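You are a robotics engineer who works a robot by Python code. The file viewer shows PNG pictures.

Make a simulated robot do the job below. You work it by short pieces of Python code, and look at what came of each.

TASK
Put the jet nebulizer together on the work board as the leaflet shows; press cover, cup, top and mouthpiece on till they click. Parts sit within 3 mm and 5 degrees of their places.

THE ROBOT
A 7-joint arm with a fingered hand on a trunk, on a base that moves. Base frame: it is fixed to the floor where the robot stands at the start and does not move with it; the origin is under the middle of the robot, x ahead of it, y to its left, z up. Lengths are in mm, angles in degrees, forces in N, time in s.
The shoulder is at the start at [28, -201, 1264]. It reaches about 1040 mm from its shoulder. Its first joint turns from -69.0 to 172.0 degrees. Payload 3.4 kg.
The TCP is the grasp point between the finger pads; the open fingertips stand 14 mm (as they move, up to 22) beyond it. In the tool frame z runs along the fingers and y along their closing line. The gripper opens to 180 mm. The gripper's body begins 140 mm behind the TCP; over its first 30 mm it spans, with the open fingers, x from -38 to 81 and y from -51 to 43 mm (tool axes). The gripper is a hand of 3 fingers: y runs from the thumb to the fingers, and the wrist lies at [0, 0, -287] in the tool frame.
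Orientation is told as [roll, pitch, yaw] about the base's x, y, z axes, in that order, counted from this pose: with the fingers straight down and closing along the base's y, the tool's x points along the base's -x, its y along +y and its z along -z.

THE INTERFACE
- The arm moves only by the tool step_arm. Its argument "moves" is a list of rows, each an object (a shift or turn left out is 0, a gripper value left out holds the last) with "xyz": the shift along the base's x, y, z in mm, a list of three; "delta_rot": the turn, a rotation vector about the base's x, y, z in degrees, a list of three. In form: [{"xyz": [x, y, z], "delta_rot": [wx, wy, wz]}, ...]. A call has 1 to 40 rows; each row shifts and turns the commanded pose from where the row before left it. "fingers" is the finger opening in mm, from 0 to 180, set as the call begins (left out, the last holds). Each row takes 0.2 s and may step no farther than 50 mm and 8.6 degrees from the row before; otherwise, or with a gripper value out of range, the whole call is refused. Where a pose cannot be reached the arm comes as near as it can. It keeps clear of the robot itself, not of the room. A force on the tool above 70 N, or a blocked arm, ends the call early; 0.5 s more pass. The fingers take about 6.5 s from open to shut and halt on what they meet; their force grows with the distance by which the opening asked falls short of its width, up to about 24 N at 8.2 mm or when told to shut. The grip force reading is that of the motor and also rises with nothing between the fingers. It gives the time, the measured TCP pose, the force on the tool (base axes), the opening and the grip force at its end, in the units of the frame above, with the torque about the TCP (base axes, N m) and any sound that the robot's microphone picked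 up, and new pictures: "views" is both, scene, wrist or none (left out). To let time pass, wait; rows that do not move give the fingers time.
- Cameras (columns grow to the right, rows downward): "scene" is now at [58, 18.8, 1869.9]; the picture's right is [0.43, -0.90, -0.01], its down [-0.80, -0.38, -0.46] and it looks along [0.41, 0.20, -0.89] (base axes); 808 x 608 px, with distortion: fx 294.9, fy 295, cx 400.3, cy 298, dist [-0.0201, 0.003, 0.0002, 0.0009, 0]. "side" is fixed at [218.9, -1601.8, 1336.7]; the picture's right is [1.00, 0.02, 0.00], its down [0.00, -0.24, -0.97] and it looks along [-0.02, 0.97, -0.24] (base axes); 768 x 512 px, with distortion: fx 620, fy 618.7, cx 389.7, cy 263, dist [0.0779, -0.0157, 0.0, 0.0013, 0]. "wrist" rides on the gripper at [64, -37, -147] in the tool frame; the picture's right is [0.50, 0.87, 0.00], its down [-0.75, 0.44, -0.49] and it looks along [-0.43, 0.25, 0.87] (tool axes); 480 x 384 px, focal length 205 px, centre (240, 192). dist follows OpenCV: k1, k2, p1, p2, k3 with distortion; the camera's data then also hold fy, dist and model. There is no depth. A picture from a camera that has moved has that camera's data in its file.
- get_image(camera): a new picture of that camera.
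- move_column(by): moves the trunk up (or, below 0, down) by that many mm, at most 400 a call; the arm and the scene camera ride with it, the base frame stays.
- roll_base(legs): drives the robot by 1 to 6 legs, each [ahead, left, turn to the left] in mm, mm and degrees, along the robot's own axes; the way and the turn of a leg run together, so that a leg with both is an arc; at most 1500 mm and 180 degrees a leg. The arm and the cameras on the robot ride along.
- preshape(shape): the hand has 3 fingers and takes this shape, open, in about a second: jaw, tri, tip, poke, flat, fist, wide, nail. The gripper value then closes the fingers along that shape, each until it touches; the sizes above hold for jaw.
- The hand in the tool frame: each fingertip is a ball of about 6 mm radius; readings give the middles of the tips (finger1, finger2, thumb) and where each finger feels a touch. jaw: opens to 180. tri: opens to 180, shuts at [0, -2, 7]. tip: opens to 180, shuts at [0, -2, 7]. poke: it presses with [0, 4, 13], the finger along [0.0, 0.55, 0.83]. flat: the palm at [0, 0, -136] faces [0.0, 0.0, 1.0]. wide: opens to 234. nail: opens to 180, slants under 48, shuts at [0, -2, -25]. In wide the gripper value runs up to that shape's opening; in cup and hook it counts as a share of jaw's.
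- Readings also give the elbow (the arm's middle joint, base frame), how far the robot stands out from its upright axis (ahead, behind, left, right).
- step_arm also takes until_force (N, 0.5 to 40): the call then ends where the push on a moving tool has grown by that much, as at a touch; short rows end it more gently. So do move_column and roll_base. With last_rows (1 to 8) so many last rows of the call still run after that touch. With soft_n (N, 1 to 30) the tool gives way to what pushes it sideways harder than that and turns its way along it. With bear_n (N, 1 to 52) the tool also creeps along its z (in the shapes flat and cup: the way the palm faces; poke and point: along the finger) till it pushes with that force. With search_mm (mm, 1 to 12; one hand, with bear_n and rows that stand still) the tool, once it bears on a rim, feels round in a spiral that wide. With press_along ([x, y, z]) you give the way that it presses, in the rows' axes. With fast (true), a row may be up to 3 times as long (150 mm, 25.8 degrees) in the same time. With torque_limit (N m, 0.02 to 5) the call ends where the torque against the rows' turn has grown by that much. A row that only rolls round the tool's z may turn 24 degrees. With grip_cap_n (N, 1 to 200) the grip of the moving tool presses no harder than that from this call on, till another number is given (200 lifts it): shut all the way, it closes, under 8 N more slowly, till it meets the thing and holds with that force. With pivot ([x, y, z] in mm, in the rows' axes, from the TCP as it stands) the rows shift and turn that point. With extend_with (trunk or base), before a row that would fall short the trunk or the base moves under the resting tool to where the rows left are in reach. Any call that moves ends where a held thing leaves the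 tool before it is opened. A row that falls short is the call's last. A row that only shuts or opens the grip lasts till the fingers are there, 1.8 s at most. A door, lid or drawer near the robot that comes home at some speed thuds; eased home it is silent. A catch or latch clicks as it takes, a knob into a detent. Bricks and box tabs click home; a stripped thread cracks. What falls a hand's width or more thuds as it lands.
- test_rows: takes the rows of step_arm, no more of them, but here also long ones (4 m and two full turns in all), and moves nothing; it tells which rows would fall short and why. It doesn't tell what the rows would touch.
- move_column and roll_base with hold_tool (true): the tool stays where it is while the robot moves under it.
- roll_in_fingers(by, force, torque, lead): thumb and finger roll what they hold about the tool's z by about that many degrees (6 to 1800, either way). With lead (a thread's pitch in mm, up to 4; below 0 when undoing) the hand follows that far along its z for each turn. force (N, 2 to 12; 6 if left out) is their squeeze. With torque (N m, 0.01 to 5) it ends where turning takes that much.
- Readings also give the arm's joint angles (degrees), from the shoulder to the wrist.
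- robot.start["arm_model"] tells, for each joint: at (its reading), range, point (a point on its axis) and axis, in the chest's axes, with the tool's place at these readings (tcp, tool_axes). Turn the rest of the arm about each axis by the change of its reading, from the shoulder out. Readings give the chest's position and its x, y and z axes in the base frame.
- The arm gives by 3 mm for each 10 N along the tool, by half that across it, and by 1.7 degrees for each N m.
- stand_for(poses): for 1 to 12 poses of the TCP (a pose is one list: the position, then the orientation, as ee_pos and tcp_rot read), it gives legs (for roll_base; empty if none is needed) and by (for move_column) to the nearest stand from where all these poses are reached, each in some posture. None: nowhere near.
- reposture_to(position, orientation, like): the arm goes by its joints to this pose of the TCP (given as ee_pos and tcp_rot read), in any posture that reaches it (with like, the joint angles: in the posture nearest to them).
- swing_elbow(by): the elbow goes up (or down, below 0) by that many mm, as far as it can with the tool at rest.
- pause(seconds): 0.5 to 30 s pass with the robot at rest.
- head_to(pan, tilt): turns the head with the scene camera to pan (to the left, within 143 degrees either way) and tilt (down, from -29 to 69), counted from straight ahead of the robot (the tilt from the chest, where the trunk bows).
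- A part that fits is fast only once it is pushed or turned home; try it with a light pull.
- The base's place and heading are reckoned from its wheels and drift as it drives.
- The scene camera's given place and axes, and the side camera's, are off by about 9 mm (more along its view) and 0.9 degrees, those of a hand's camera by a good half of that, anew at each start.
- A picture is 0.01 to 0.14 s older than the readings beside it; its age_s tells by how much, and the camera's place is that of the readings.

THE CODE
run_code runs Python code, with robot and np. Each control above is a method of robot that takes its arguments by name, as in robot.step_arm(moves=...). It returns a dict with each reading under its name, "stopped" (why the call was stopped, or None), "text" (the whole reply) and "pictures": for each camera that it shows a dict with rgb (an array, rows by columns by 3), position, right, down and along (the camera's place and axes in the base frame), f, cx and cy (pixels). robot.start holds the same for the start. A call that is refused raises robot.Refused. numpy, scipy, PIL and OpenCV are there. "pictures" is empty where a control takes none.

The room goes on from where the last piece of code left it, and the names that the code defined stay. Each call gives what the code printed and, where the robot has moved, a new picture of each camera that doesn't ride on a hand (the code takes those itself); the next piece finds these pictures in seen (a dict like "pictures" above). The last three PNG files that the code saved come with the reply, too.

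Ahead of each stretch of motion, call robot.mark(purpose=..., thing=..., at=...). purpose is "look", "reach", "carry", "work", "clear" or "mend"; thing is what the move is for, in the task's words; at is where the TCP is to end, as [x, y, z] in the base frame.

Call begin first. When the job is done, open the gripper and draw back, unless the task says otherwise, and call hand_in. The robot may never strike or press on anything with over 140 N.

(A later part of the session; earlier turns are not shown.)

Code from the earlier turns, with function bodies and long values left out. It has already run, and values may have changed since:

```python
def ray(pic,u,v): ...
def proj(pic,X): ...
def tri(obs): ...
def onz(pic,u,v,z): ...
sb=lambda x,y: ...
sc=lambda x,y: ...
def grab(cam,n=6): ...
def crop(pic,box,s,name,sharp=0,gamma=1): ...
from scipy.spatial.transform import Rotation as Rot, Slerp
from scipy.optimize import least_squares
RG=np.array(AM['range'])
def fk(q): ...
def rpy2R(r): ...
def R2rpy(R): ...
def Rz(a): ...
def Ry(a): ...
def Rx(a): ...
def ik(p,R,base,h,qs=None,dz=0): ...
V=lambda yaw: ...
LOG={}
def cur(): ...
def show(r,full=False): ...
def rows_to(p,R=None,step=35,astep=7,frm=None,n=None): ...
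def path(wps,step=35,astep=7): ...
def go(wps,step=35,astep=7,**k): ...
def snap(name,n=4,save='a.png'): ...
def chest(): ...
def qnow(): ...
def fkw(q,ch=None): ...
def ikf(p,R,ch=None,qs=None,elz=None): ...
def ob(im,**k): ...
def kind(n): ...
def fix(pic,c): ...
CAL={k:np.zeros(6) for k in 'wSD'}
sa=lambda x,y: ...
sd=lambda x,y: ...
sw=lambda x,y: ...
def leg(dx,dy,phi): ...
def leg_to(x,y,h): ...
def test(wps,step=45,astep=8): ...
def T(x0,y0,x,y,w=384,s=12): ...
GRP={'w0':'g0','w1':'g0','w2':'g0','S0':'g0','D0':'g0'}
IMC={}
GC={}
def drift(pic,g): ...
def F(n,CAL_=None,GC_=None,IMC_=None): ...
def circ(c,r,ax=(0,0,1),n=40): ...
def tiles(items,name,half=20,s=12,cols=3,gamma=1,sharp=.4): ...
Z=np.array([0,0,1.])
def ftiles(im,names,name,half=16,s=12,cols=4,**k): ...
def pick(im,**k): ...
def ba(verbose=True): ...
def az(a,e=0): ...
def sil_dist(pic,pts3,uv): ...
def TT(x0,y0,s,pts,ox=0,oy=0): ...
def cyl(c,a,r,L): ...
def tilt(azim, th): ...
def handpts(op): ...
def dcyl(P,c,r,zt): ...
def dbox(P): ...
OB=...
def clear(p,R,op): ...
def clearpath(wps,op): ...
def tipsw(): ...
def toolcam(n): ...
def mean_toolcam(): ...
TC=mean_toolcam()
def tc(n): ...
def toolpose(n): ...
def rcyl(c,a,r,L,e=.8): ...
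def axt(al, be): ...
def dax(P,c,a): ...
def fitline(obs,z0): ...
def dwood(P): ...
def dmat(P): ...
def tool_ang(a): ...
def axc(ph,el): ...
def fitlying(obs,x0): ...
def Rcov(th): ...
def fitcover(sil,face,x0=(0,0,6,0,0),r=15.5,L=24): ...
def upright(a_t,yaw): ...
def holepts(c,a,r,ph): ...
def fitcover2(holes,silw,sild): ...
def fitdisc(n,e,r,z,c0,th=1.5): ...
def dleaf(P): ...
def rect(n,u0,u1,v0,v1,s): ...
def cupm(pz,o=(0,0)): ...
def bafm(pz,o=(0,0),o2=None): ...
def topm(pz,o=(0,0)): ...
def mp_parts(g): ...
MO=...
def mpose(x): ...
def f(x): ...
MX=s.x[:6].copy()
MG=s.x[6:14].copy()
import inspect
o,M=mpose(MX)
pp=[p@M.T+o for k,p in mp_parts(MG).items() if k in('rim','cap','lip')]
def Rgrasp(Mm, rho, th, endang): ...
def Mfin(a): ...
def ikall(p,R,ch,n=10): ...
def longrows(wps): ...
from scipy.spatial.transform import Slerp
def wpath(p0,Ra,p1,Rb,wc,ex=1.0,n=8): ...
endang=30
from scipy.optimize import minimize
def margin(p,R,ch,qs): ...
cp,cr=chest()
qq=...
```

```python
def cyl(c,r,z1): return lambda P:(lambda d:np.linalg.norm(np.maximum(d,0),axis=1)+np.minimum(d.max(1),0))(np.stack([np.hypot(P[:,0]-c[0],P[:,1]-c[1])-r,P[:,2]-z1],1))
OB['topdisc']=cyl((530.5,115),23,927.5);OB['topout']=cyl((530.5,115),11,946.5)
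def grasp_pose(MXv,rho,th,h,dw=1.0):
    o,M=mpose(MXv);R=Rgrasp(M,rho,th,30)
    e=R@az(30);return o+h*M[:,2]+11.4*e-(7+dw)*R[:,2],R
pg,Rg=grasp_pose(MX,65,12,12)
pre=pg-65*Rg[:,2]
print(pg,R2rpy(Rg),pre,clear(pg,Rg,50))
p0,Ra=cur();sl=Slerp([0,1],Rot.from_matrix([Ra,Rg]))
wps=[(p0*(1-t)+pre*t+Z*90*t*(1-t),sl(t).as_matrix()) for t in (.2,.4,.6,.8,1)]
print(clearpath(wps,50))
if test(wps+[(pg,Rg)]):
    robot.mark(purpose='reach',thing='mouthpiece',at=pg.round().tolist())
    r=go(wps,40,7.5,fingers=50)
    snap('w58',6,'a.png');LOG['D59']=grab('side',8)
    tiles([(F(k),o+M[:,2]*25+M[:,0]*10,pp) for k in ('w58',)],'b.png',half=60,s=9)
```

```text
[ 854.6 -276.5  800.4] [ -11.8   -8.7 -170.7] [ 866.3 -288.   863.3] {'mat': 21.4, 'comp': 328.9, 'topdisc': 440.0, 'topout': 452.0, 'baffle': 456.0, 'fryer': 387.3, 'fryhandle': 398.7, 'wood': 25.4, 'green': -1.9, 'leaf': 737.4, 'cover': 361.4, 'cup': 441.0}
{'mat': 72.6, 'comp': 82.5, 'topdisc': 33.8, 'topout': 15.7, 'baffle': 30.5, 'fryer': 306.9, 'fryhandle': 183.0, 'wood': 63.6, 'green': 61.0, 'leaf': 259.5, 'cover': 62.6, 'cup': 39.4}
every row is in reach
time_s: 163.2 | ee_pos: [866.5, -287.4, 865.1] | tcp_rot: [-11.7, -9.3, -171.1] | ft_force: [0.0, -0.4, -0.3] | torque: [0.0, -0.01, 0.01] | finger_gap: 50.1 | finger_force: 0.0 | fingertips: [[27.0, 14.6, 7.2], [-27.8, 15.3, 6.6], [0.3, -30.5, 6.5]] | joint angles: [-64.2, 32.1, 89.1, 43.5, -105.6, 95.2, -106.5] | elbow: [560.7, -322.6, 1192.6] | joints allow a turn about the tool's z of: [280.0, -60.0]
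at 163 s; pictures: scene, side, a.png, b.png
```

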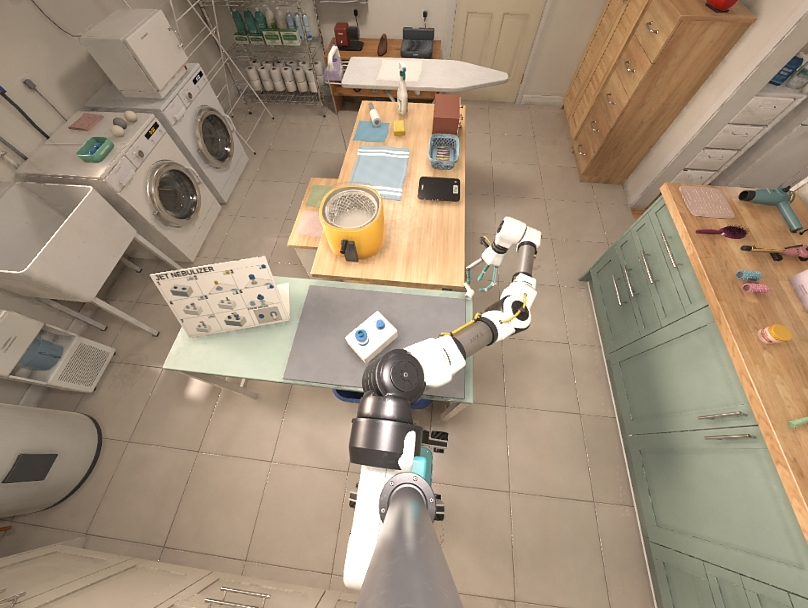

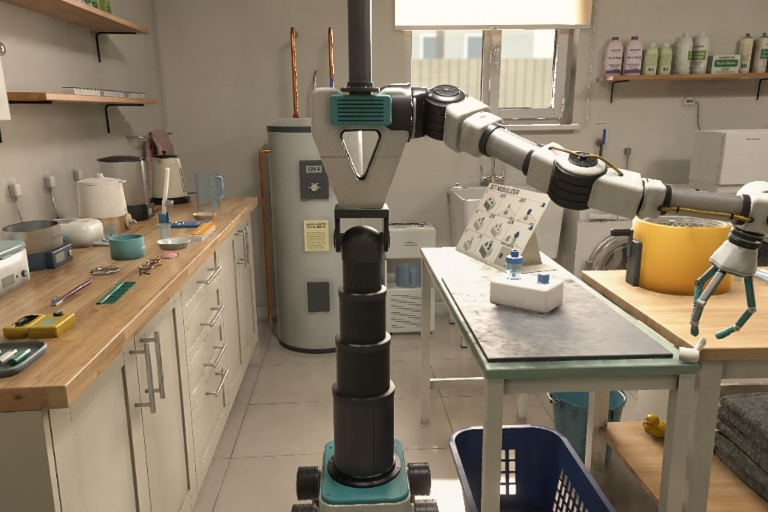

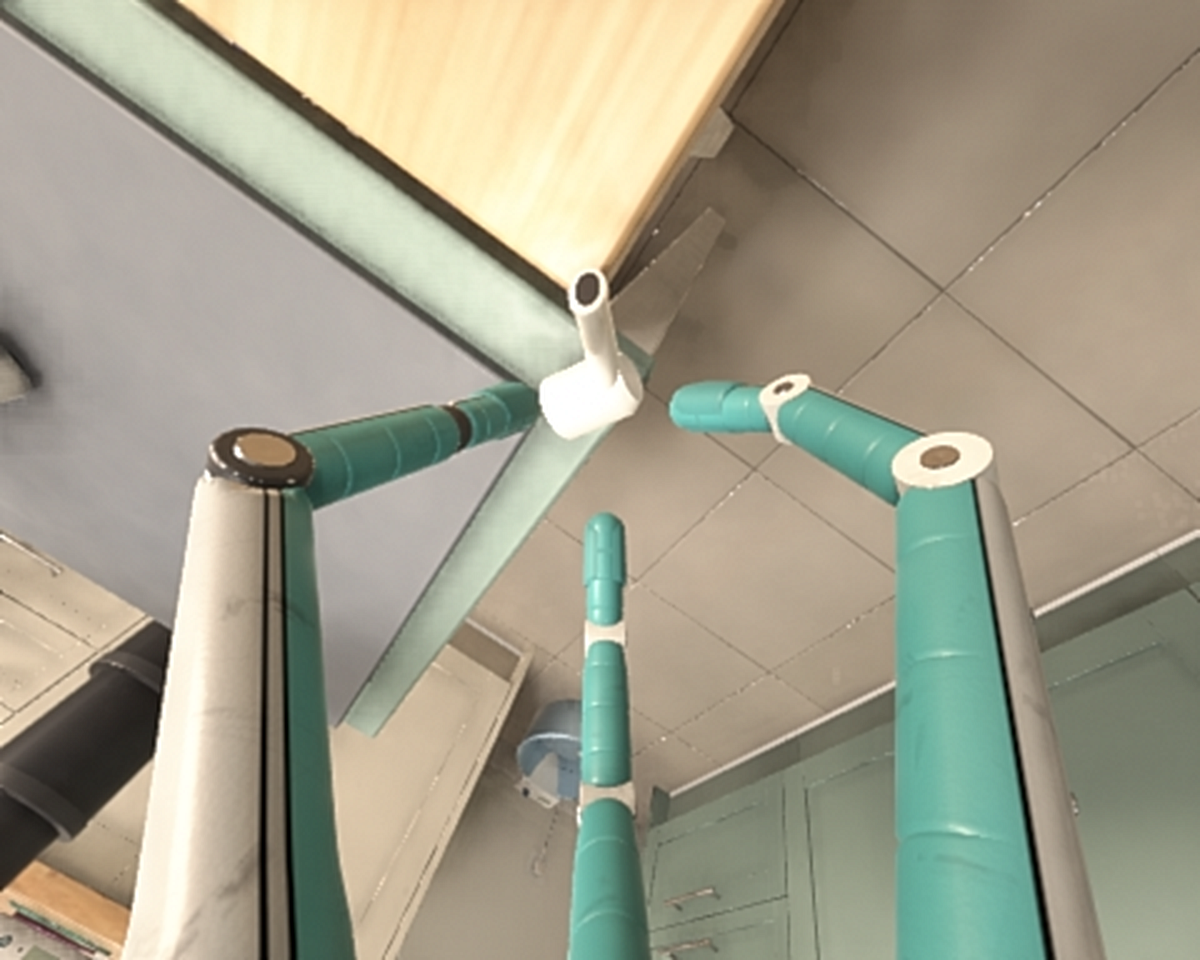

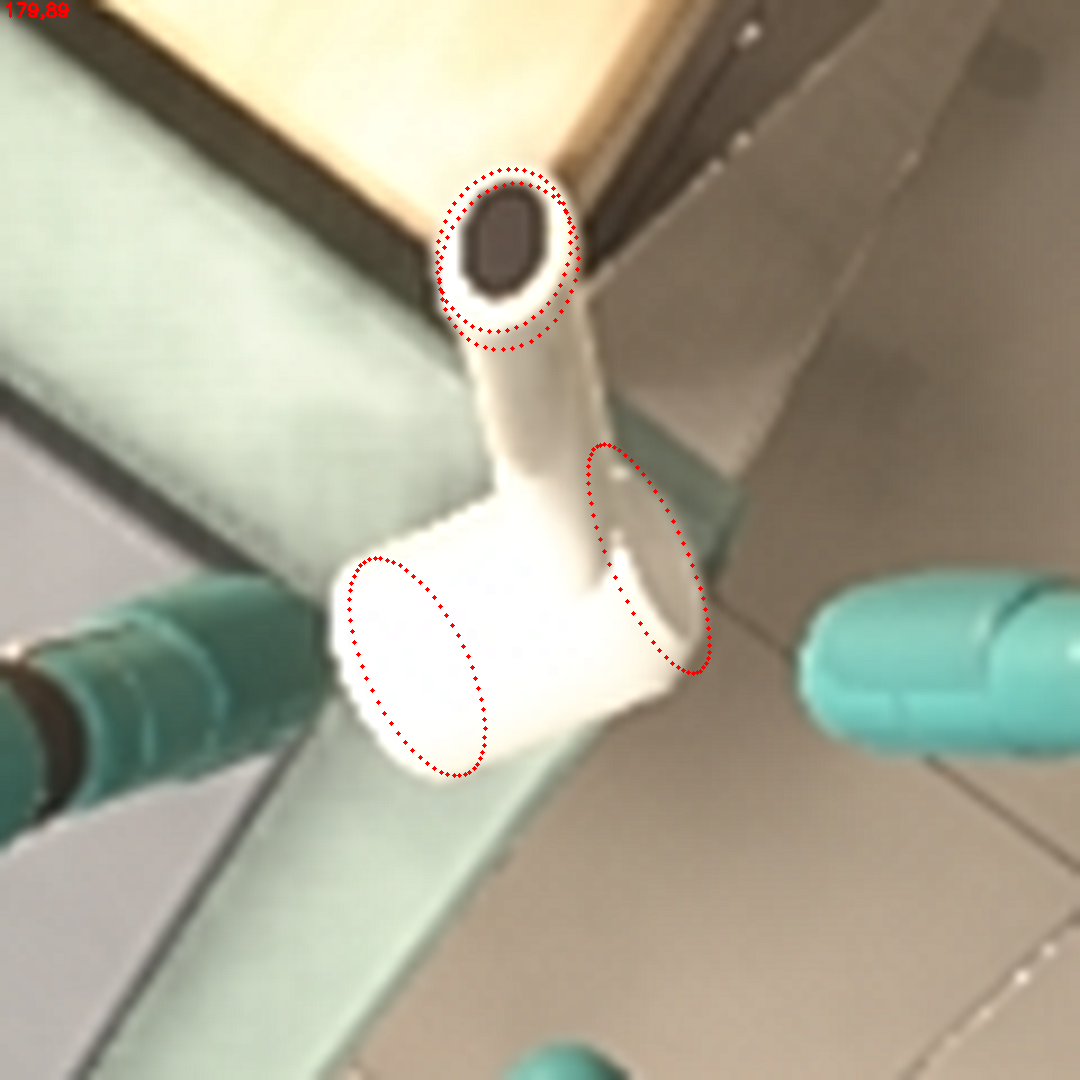

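```python
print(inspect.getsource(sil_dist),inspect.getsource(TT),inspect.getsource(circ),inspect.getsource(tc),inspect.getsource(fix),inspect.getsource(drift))
print(GRP.get('w58'),GRP.get('w57'),GRP.get('w26'),GRP.get('w2'),GRP.get('D57'),GC,CAL,{k:np.round(v,2) for k,v in IMC.items()})
crop(LOG['w58'],(208,102,268,182),14,'a.png',.3,2.2)
tiles([(F('D59'),[690,335],[tipsw()]+pp)],'b.png',half=40,s=13,sharp=.3)
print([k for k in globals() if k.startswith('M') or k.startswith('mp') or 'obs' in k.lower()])
```

```text
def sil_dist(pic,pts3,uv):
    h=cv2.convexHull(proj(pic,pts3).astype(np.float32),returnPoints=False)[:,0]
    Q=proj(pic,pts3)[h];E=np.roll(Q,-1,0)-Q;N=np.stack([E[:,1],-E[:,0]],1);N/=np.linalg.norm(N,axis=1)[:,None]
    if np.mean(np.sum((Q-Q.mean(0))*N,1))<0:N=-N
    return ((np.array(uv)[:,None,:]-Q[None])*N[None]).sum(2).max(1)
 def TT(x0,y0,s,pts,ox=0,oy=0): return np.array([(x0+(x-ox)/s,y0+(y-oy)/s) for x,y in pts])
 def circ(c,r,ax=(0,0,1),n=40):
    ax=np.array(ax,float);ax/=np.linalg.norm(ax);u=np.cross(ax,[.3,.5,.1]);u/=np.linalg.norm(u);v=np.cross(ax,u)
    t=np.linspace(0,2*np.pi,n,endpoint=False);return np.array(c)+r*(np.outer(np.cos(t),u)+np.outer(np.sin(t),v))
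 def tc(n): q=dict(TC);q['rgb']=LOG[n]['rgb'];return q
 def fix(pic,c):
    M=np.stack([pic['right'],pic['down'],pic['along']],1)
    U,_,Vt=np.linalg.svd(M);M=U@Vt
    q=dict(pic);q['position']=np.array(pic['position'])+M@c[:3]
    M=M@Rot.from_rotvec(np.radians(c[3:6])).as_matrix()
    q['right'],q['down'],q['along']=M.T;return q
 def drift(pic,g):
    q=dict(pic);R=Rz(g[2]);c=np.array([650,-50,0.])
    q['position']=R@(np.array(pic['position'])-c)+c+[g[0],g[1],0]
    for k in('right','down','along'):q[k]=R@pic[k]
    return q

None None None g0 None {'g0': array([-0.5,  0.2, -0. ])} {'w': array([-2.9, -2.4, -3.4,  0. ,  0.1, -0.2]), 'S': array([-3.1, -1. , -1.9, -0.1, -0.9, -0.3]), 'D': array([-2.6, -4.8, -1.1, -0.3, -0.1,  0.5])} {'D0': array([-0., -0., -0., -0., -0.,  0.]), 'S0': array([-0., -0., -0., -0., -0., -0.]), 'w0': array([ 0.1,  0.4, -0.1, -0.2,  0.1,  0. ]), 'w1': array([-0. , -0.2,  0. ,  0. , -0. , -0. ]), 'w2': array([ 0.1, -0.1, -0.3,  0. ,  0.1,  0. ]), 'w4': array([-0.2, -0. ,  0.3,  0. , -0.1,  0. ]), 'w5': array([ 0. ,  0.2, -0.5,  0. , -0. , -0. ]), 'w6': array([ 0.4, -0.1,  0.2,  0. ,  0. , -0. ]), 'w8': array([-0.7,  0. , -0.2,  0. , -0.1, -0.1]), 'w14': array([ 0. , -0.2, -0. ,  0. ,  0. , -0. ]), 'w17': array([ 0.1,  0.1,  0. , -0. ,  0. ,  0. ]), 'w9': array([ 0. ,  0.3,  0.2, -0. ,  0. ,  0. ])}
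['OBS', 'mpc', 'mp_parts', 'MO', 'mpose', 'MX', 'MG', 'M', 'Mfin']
at 163 s; pictures: a.png, b.png
```

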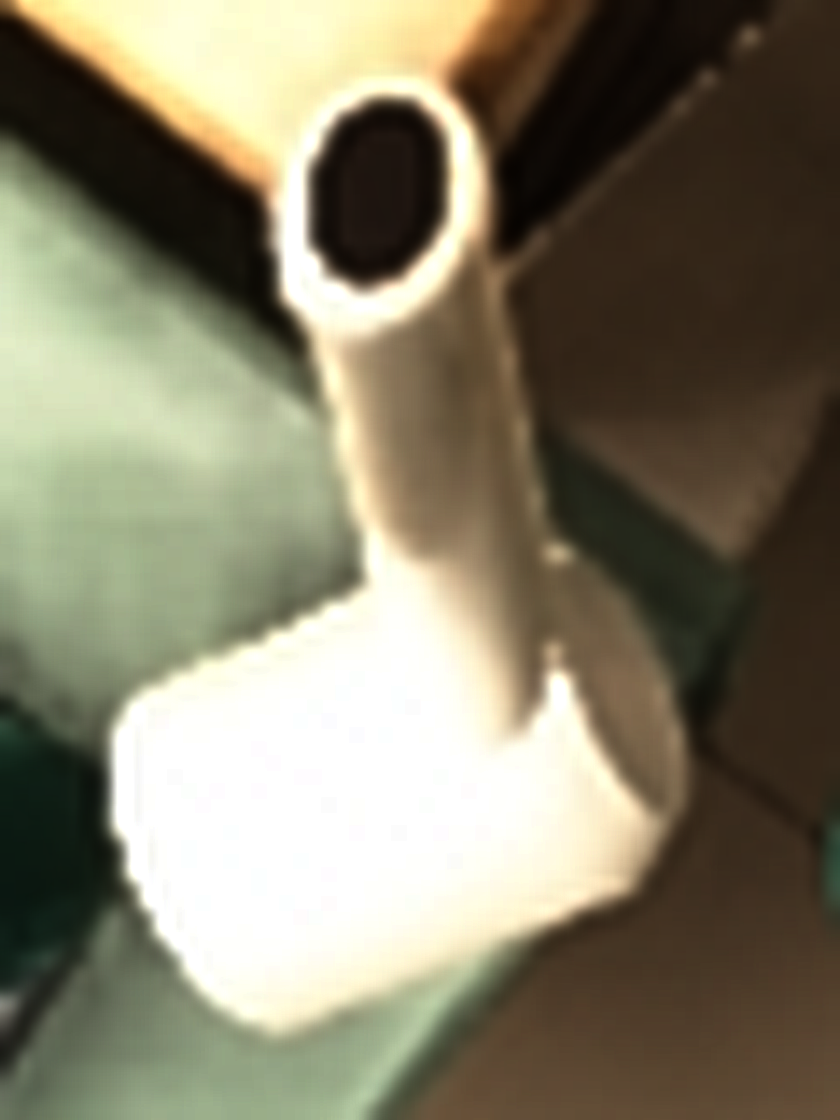

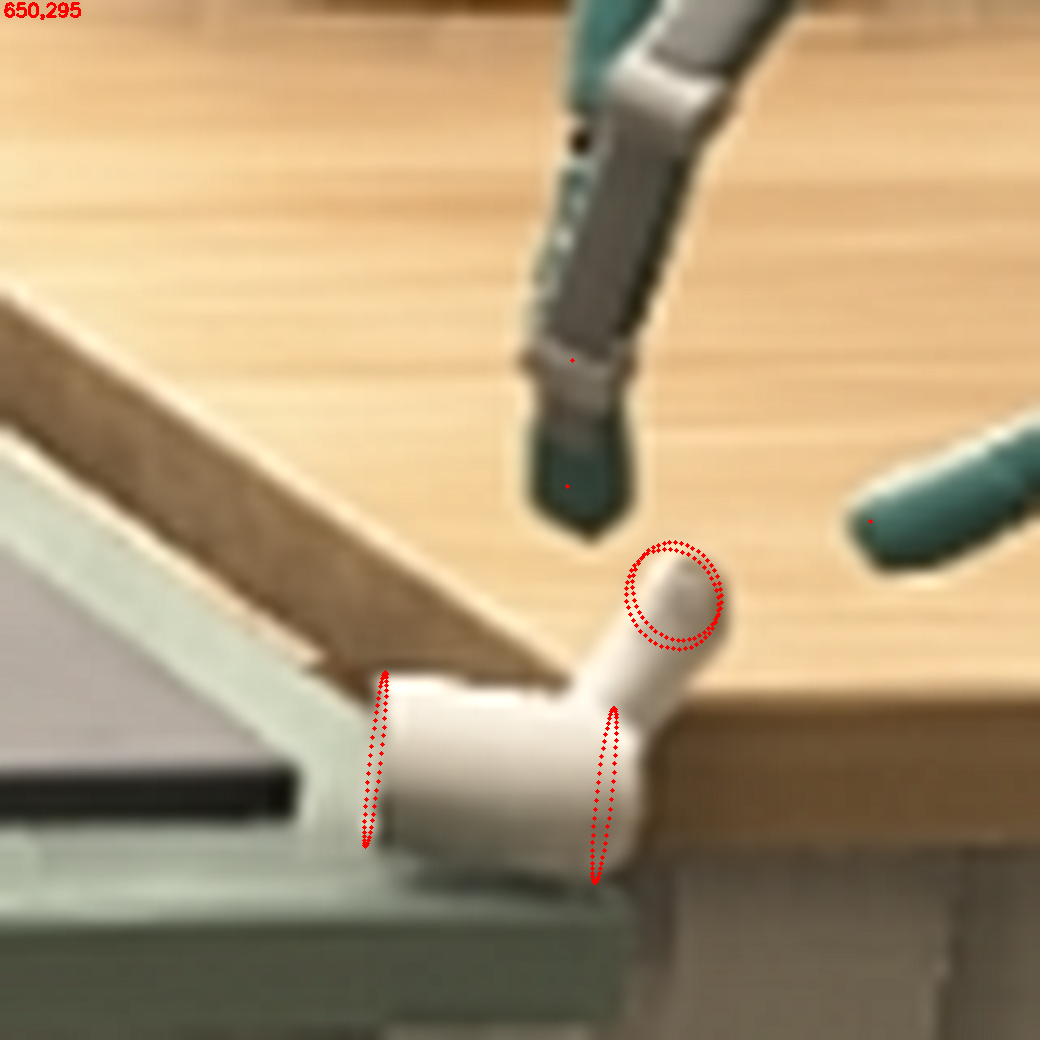

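```python
print([(m[0],m[1],len(m[2])) for m in MO] if isinstance(MO,list) else {k:(type(v), len(v)) for k,v in MO.items()})
crop(LOG['w58'],(208,102,268,182),14,'a.png',0,1)
u=proj(F('w26'),o+M[:,2]*25+M[:,0]*15)[0];print(u)
crop(LOG['w26'],(0,314,80,384),13,'b.png',0,1)
crop(LOG['w5'],(20,0,125,85),11,'c.png',0,1)
```

```text
{'w5': (<class 'dict'>, 4), 'w26': (<class 'dict'>, 3), 'w4': (<class 'dict'>, 3), 'D57': (<class 'dict'>, 3), 'S0': (<class 'dict'>, 3)}
[ 40.1 360.8]
at 163 s; pictures: a.png, b.png, c.png
```

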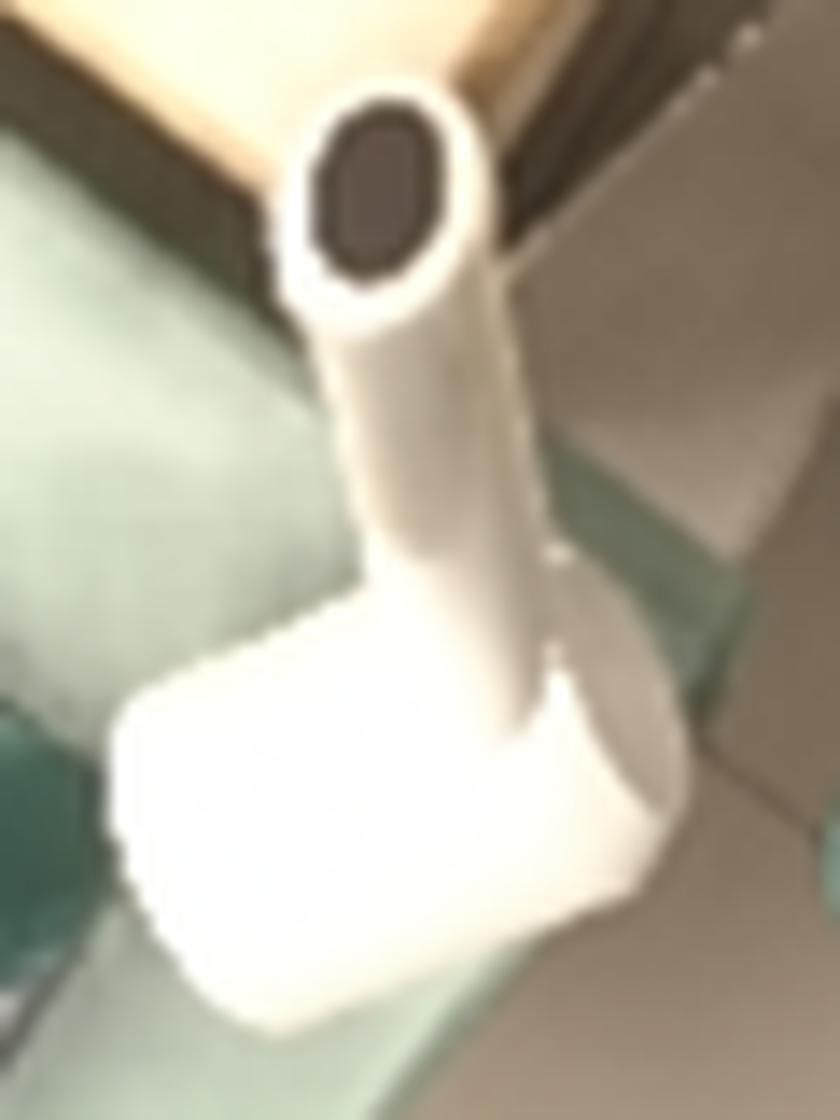

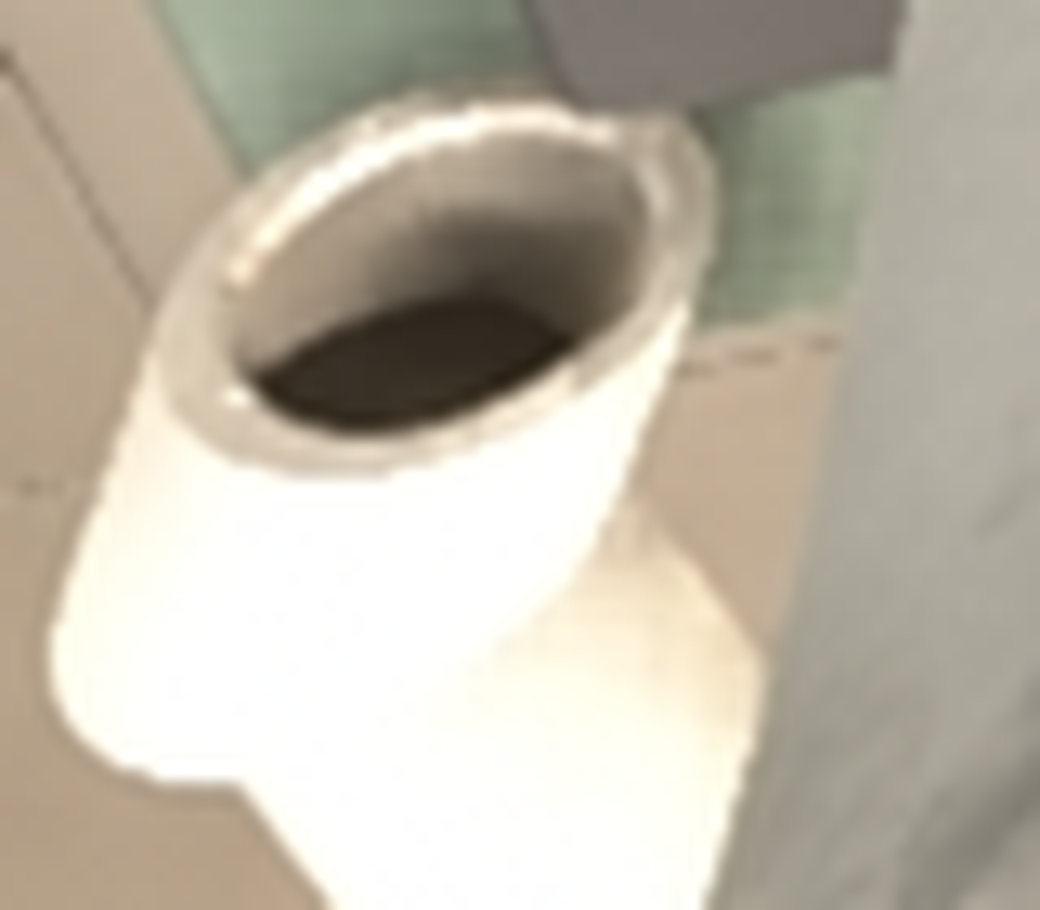

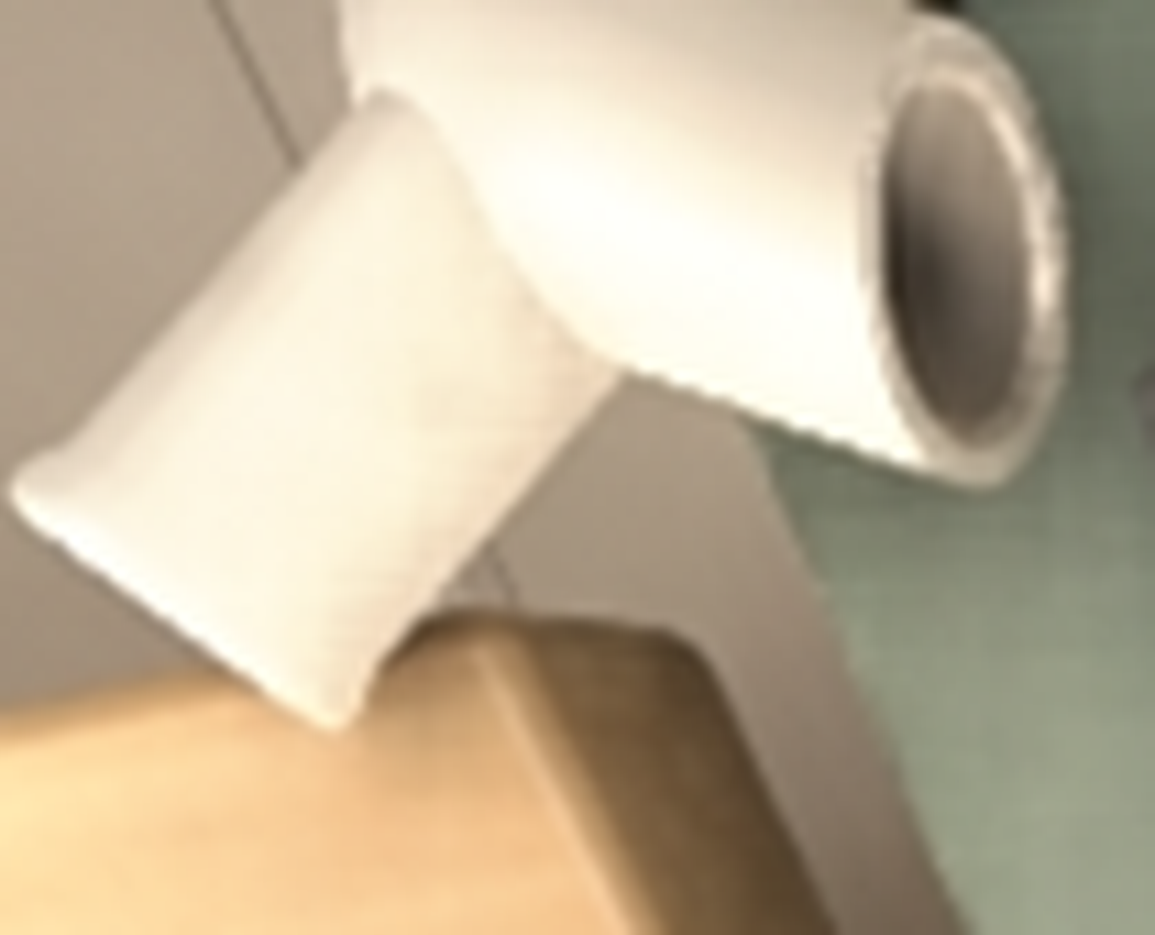

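```python
def mp2(g):
    r,L,h0,be,Ls,w,t,ri,cr_,ch_,hw,ht=g
    body=np.vstack([circ([0,0,.5],r,n=60),circ([0,0,0],r-.5,n=60),circ([0,0,L-ch_],r,n=60),circ([0,0,L],r-cr_,n=60)])
    d=az(0,be);u=np.array([-d[2],0,d[0]]);th=np.linspace(0,2*np.pi,48,endpoint=False)
    ring=lambda s,a,b:np.array([0,0,h0])+s*d+np.outer(np.cos(th),[0,a,0])+np.outer(np.sin(th),u*b)
    return {'body':body,'spout':np.vstack([ring(0,w,t),ring(Ls,w,t)]),'lip':np.vstack([ring(Ls,w+.5,t+.5),ring(Ls-2,w+.9,t+.9)]),'bore':circ([0,0,0.7],ri,n=60),'rim':circ([0,0,.2],r-.2,n=60),'cap':circ([0,0,L],r-cr_,n=60),'hole':ring(Ls,hw,ht)}
MO2={}
T=lambda p:TT(208,102,14,p)
MO2['w58']={'body':T([(350,597),(280,630),(200,667),(140,694),(113,740),(112,810),(130,875),(170,945),(220,1005),(275,1033),(350,1008),(450,968),(550,925),(630,893),(662,838),(688,765),(668,675),(630,600)]),
 'cap':T([(688,765),(668,675),(630,600),(590,562),(665,818),(625,775),(590,715),(570,675)]),
 'spout':T([(322,370),(345,460),(365,540),(503,310),(525,410),(545,510)]),
 'lip':T([(272,220),(280,290),(305,328),(440,88),(480,135),(496,200),(390,73)]),
 'hole':T([(390,97),(430,115),(446,170),(435,230),(400,270),(362,282),(325,255),(310,200),(322,145),(352,110)])}
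T=lambda p:TT(0,314,13,p)
MO2['w26']={'body':T([(150,350),(105,480),(65,590),(50,660),(70,725),(130,772),(200,785),(630,470),(670,380),(705,290),(718,200),(690,130),(200,250),(270,175),(360,120)]),
 'rim':T([(165,390),(210,450),(290,475),(380,477),(470,455),(570,402),(660,325)]),
 'bore':T([(228,330),(250,375),(300,420),(370,436),(450,420),(530,380),(600,320),(648,240),(635,175),(570,140),(480,135),(400,160),(310,215),(250,275)])}
T=lambda p:TT(20,0,11,p)
MO2['w5']={'body':T([(340,30),(352,90),(660,380),(760,415),(860,450),(940,480),(990,485),(1035,440),(1065,340),(1066,240),(1040,130),(995,55),(940,15)]),
 'rim':T([(862,170),(865,280),(885,390),(930,465)]),
 'bore':T([(882,190),(892,300),(925,405),(972,450),(1015,400),(1030,290),(1015,190),(980,115),(935,85),(900,115)]),
 'spout':T([(320,145),(220,265),(100,410),(600,400),(510,505),(420,612)]),
 'lip':T([(12,490),(35,460),(60,545),(150,607),(250,680),(335,732),(358,700)])}
MO2['w4']={k:v for k,v in MO['w4'].items()}
T=lambda p:TT(650,295,13,p)-[1.25,.45]
MO2['D59']={'body':T([(420,678),(520,688),(383,700),(378,770),(380,830),(450,858),(530,868),(595,874),(630,850),(642,790)]),'spout':T([(590,675),(625,625),(660,715),(705,665)]),'lip':T([(731,610),(715,570)])}
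names=list(MO2);PICS={n:F(n) for n in names}
G0=np.r_[15.3,37,MG[2:],2.5,2.5,9,4.5]
def mres(x):
    o,M=mpose(x[:6]);P=mp2(x[6:18]);out=[]
    for i,n in enumerate(names):
        pic=dict(PICS[n]);dd=x[18+3*i:21+3*i];pic['position']=pic['position']+dd
        out.append(dd/(0.3 if n=='w58' else 1.3)*.6)
        for k,uv in MO2[n].items():
            b={'hole':-.2,'bore':-.1,'cap':0,'rim':0}.get(k,.2)
            out.append(sil_dist(pic,P[k]@M.T+o,uv)-b)
    out.append((x[6:18]-G0)*.03);out.append([x[4]*.5])
    return np.concatenate(out)
s=least_squares(mres,np.r_[MX,G0,np.zeros(3*len(names))],loss='soft_l1',f_scale=.5,diff_step=None,x_scale=1)
MX2,MG2=s.x[:6],s.x[6:18];print(MX2,MG2,s.x[18:].reshape(-1,3),np.sqrt(np.mean(s.fun**2)))
o,M=mpose(MX2);pp=[p@M.T+o for k,p in mp2(MG2).items() if k in('rim','cap','lip','hole')]
tiles([(F(k),o+M[:,2]*25+M[:,0]*12,pp) for k in ('w58','w26','w4','D59')],'a.png',half=45,s=7,cols=2)
print(onz(F('w58'),208+752/14,102+580/14,780))
```

```text
[ 830.7 -265.5  796.8  -22.5    0.6   26.9] [15.  38.3 27.8 22.2 49.8 12.3  6.2 11.2  4.8  6.3 10.2  4.8] [[-0.  -0.  -0.1]
 [ 0.7  0.6  0.1]
 [ 0.1 -0.   0.4]
 [-0.4  0.2 -0. ]
 [ 0.2  0.   0.7]] 0.30648394252677524
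[ 873.  -283.6  780. ]
at 163 s; pictures: a.png
```

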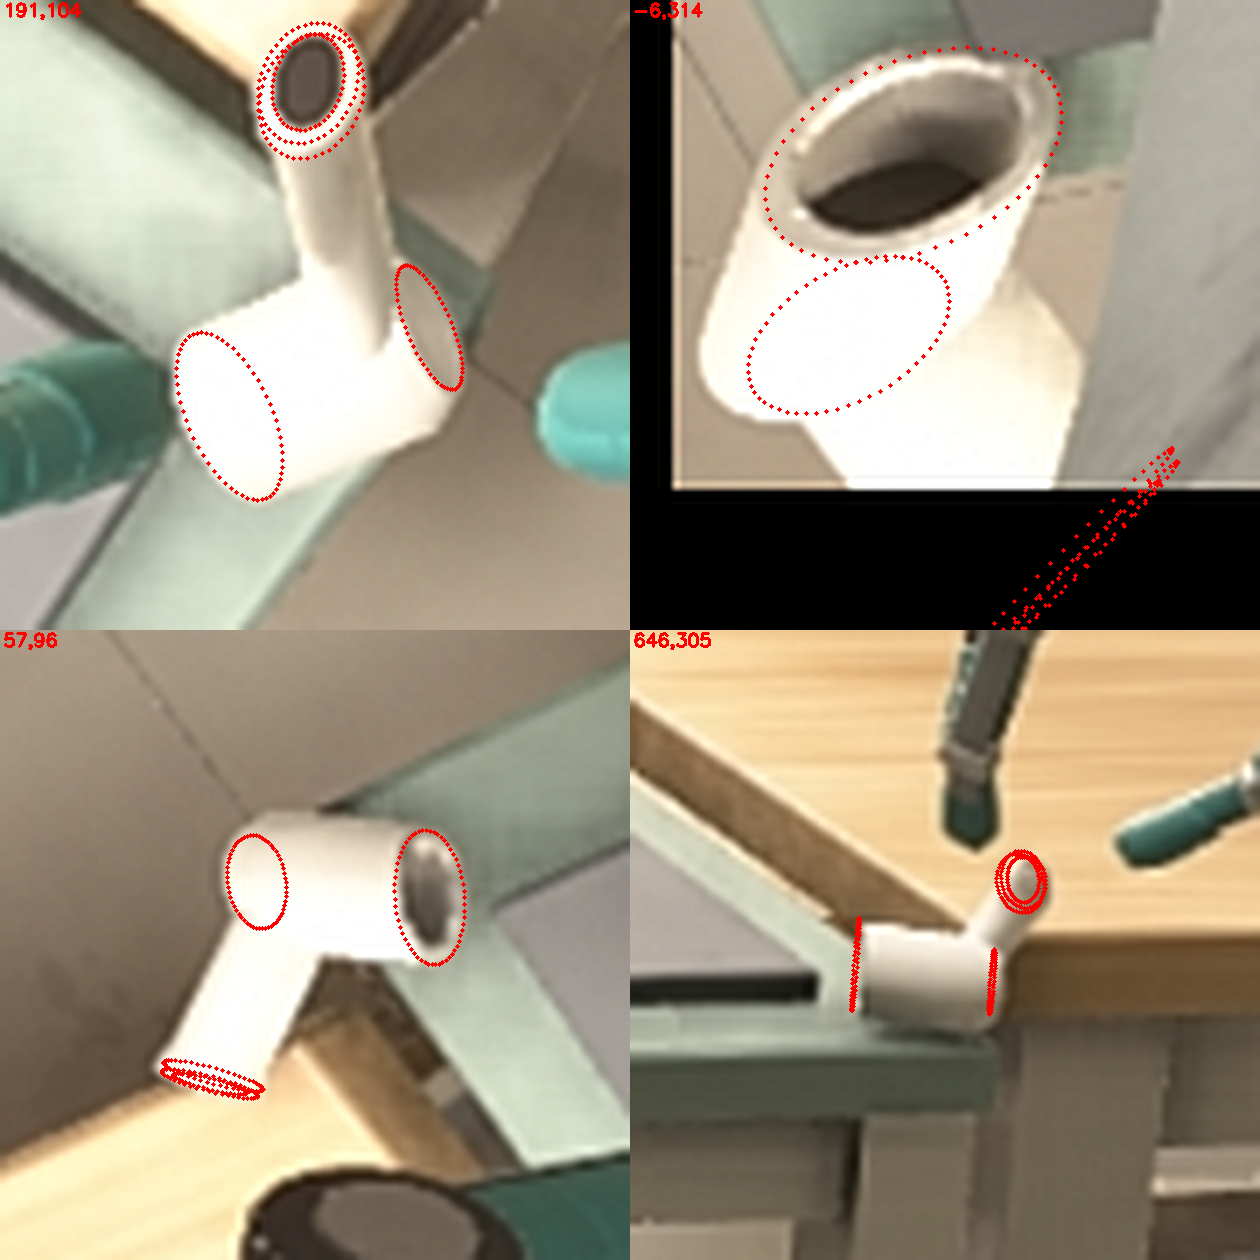

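```python
pg,Rg=grasp_pose(MX2,68,9.5,11,1.5);print(pg,R2rpy(Rg),clear(pg,Rg,50))
def mp_sdf(P,o,M,g):
    Q=(P-o)@M;r,L,h0,be,Ls,w,t=g[:7]
    d=np.stack([np.hypot(Q[:,0],Q[:,1])-r,np.abs(Q[:,2]-L/2)-L/2],1);d1=np.linalg.norm(np.maximum(d,0),axis=1)+np.minimum(d.max(1),0)
    sp_=mp2(g)['spout'];S=np.vstack([sp_[:48]*(1-a)+sp_[48:]*a for a in np.linspace(.3,1,15)])
    d2=np.linalg.norm(Q[:,None]-S[None],axis=2).min(1)
    return d1,d2
p0,Ra=cur()
for t in (0,.4,.6,.8,.9,1):
    p=p0+(pg-p0)*t;H=handpts(50);d1,d2=mp_sdf(H[:,:3]@Rg.T+p,o,M,MG2);print(t,(d1-H[:,3]).min().round(1),(d2-H[:,3]).min().round(1))
if test([(pg,Rg)]):
    r=go([(pg,Rg)],10,7,until_force=2.5)
    snap('w59',6,None);LOG['D60']=grab('side',8)
    tiles([(F('w59'),o+M[:,2]*22+M[:,0]*10,pp+[tipsw()])],'a.png',half=60,s=9)
    tiles([(F('D60'),[690,345],pp+[tipsw()])],'b.png',half=35,s=12)
    print((tipsw()-o)@mpose(np.r_[MX2[:5],0])[1])
```

```text
[ 852.3 -275.   803.5] [  -8.7   -5.2 -171.7] {'mat': 20.1, 'comp': 324.3, 'topdisc': 435.4, 'topout': 447.4, 'baffle': 451.5, 'fryer': 382.8, 'fryhandle': 395.7, 'wood': 27.5, 'green': 3.6, 'leaf': 733.6, 'cover': 357.0, 'cup': 436.5}
0 46.1 34.8
0.4 24.0 19.0
0.6 16.0 15.1
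0.8 8.8 13.9
0.9 6.5 13.1
1 5.5 13.4
every row is in reach
time_s: 166.3 | ee_pos: [850.8, -275.8, 801.5] | tcp_rot: [-8.6, -5.0, -171.3] | ft_force: [0.5, -0.1, 0.3] | torque: [0.02, 0.01, -0.01] | finger_gap: 50.1 | finger_force: 0.0 | fingertips: [[27.0, 14.6, 7.2], [-27.8, 15.3, 6.6], [0.3, -30.5, 6.5]] | joint angles: [-59.1, 26.0, 84.9, 52.8, -109.8, 87.2, -102.3] | elbow: [527.3, -329.6, 1157.7] | joints allow a turn about the tool's z of: [290.0, -70.0]
[[  0.2  -7.4  51.7]
 [-28.7  -1.7   5.5]
 [ 24.9   2.8   6.5]]
at 166 s; pictures: scene, side, a.png, b.png
```

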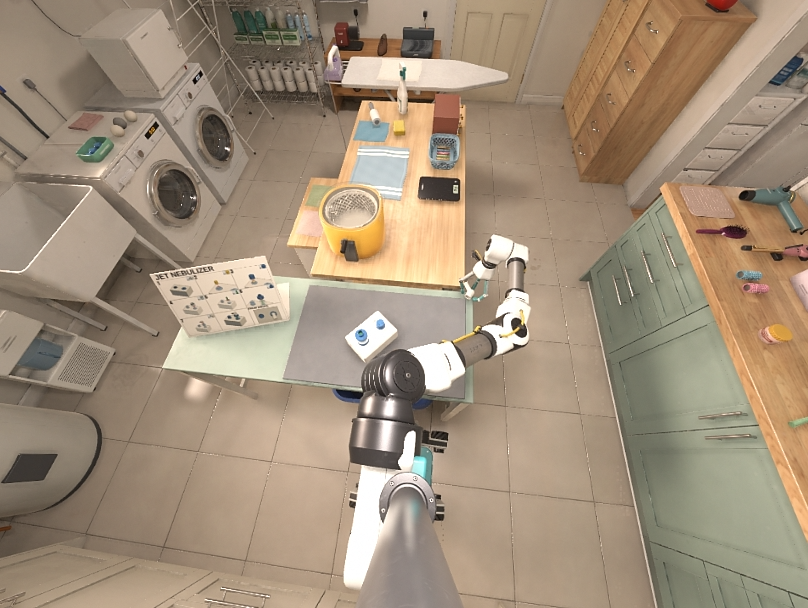

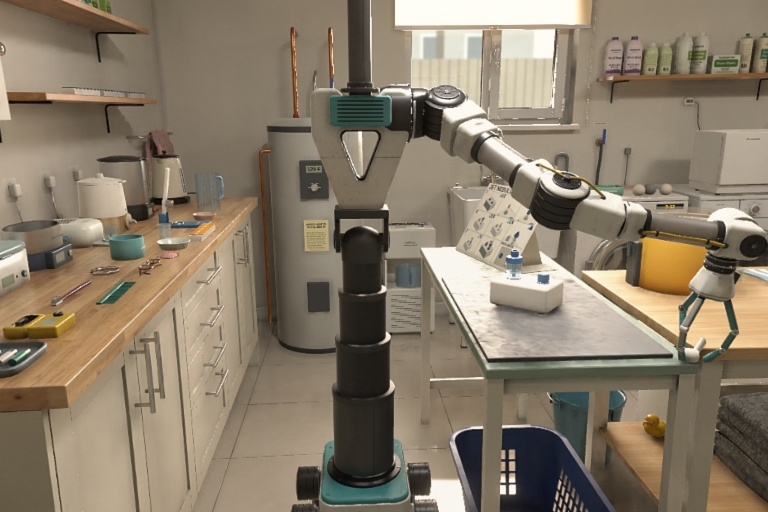

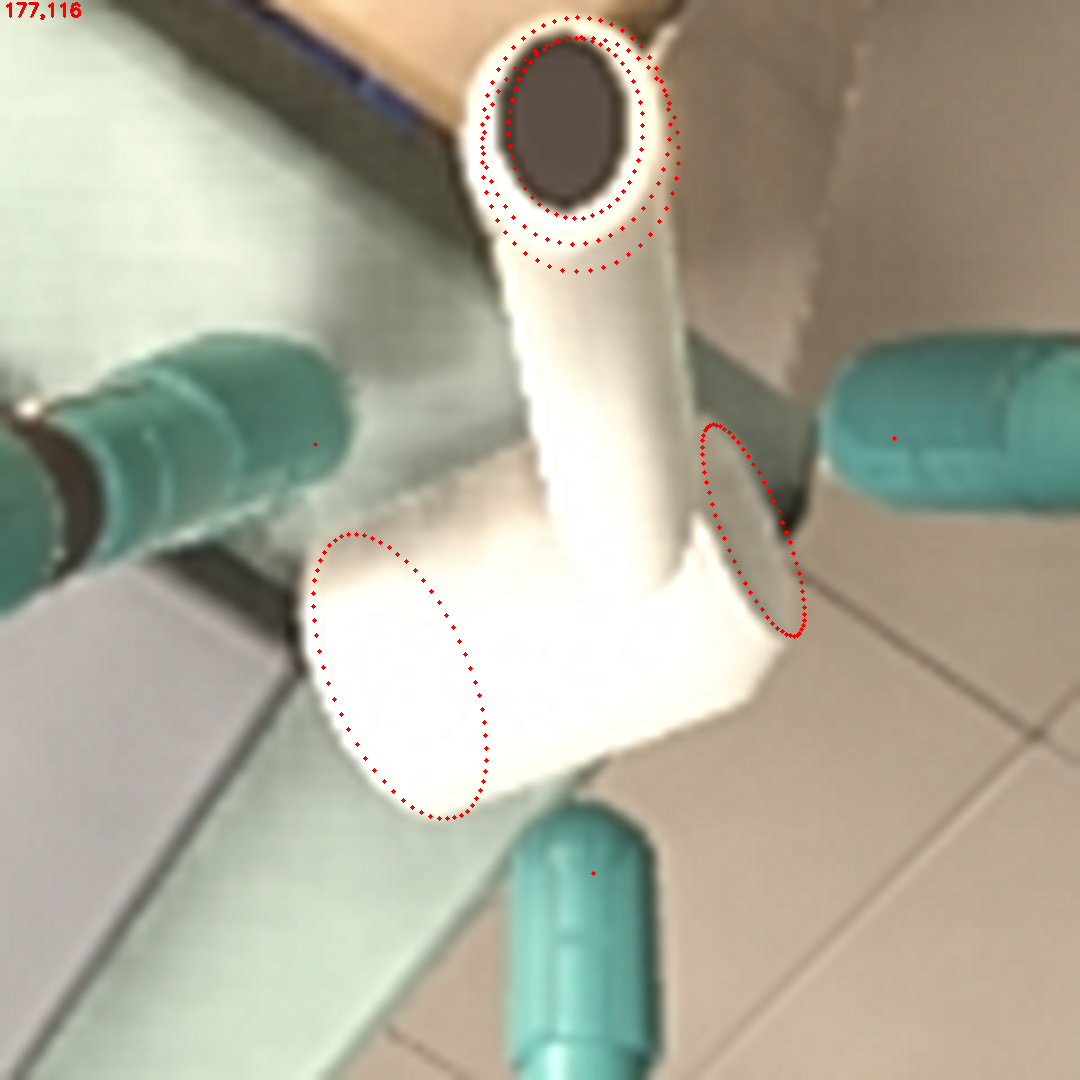

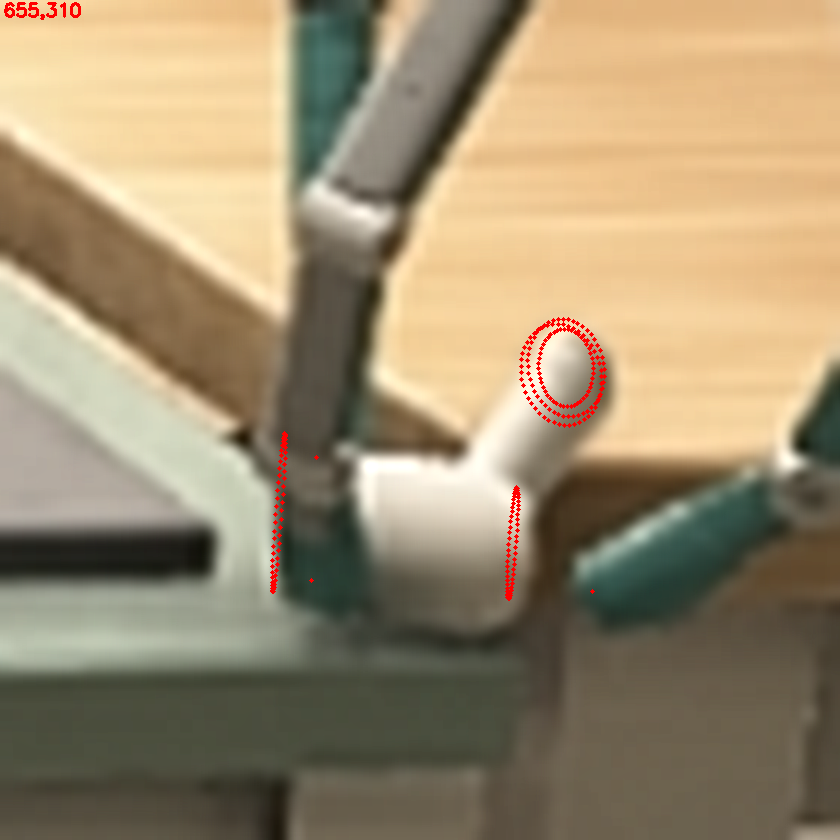

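```python
T=lambda p:TT(177,116,9,p)
MO2['w59']={'body':T([(510,455),(440,485),(350,528),(310,555),(300,610),(312,675),(345,745),(390,800),(440,822),(520,790),(620,752),(700,720),(745,700),(780,648),(802,600),(785,540),(745,450)]),
 'cap':T([(802,600),(785,540),(745,450),(715,420),(785,637),(745,595),(715,545),(700,500)]),
 'spout':T([(503,290),(520,380),(530,430),(673,240),(686,330),(697,400)]),
 'lip':T([(461,130),(468,185),(490,235),(480,65),(520,22),(570,12),(625,35),(662,90),(672,150)]),
 'hole':T([(565,35),(605,55),(627,120),(612,180),(565,213),(520,185),(500,120),(518,60)])}
names=list(MO2);PICS={n:F(n) for n in names}
def mres(x):
    o,M=mpose(x[:6]);P=mp2(x[6:18]);out=[]
    for i,n in enumerate(names):
        pic=dict(PICS[n]);dd=x[18+3*i:21+3*i];pic['position']=pic['position']+dd
        out.append(dd/(0.7 if n in('w58','w59') else 1.2)*.6)
        for k,uv in MO2[n].items():
            b={'hole':-.2,'bore':-.1,'cap':0,'rim':0}.get(k,.2)
            out.append(sil_dist(pic,P[k]@M.T+o,uv)-b)
    out.append((x[6:18]-G0)*.03);out.append([x[4]*1])
    return np.concatenate(out)
s=least_squares(mres,np.r_[MX2,MG2,np.zeros(3*len(names))],loss='soft_l1',f_scale=.5)
MX2,MG2=s.x[:6],s.x[6:18];dd=s.x[18:].reshape(-1,3);print(MX2,MG2,dd,np.sqrt(np.mean(s.fun**2)))
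o,M=mpose(MX2);pt,Rt=toolpose('w59');print(pt,cur()[0],R2rpy(Rt));pt=pt+dd[-1]
M0=mpose(np.r_[MX2[:5],0])[1]
for rr in (31.4,22.2):
    tp=np.array([rr*az(a)+[0,0,7] for a in (30,150,270)]);print(((tp@Rt.T+pt)-o)@M0)
pg,Rg=grasp_pose(MX2,90-MX2[5]+5,9.5,11,1.5);print(pg-pt,np.degrees(Rot.from_matrix(Rg@Rt.T).as_rotvec()))
```

```text
[ 830.5 -265.3  797.   -22.4    0.4   27.1] [14.9 38.4 27.8 22.3 49.8 12.1  6.4 11.2  4.4  6.4 10.2  4.7] [[-0.2  0.1 -0.1]
 [ 1.   0.5 -0.1]
 [-0.   0.2  0.6]
 [-0.3  0.4  0.1]
 [ 0.1  0.1  0.8]
 [ 0.1 -0.8 -0.4]] 0.3187674491191616
[ 851.9 -273.8  803. ] [ 850.8 -275.8  801.5] [  -8.7   -5.1 -171.4]
[[  0.7  -6.4  53.3]
 [-27.2  -1.2   6.9]
 [ 27.    3.4   6.7]]
[[  0.6  -5.   44.2]
 [-19.2  -1.3  11.4]
 [ 19.1   2.   11.3]]
[ 0.1 -0.2  1. ] [ 0.2  0.2 -0.2]
at 166 s; pictures: none, as the robot has not moved
```

```python
r=robot.step_arm(moves=[{'xyz':[0,0,1]},{},{},{},{},{},{}],fingers=25,grip_cap_n=10);show(r)
snap('w60',6,None);LOG['D61']=grab('side',8)
pp=[p@M.T+o for k,p in mp2(MG2).items() if k in('rim','cap','lip','hole')]
tiles([(F('w60'),[237,172],pp+[tipsw()])],'a.png',half=60,s=9)
tiles([(F('D61'),[690,345],pp+[tipsw()])],'b.png',half=35,s=12)
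ft=np.array(r['fingertips']);print(np.hypot(ft[:,0],ft[:,1]))
```

```text
time_s: 167.8 | ee_pos: [852.6, -275.5, 803.1] | tcp_rot: [-8.6, -4.9, -171.3] | ft_force: [0.0, -0.2, 0.3] | mean force: [0.09, -0.01, -0.1] | torque: [-0.02, 0.0, 0.03] | finger_gap: 33.5 | finger_force: 9.7 | fingertips: [[17.2, 9.6, 6.2], [-18.9, 12.6, 7.4], [0.3, -20.4, 6.4]] | touch: [[14.4, 8.5, 5.9], [-17.6, 7.6, 7.0], [-1.7, -16.5, 6.5]] | joint angles: [-59.2, 26.0, 85.0, 52.9, -109.7, 87.2, -102.2] | elbow: [525.7, -330.9, 1155.0] | joints allow a turn about the tool's z of: [290.0, -70.0]
[19.7 22.7 20.4]
at 168 s; pictures: scene, side, a.png, b.png
```

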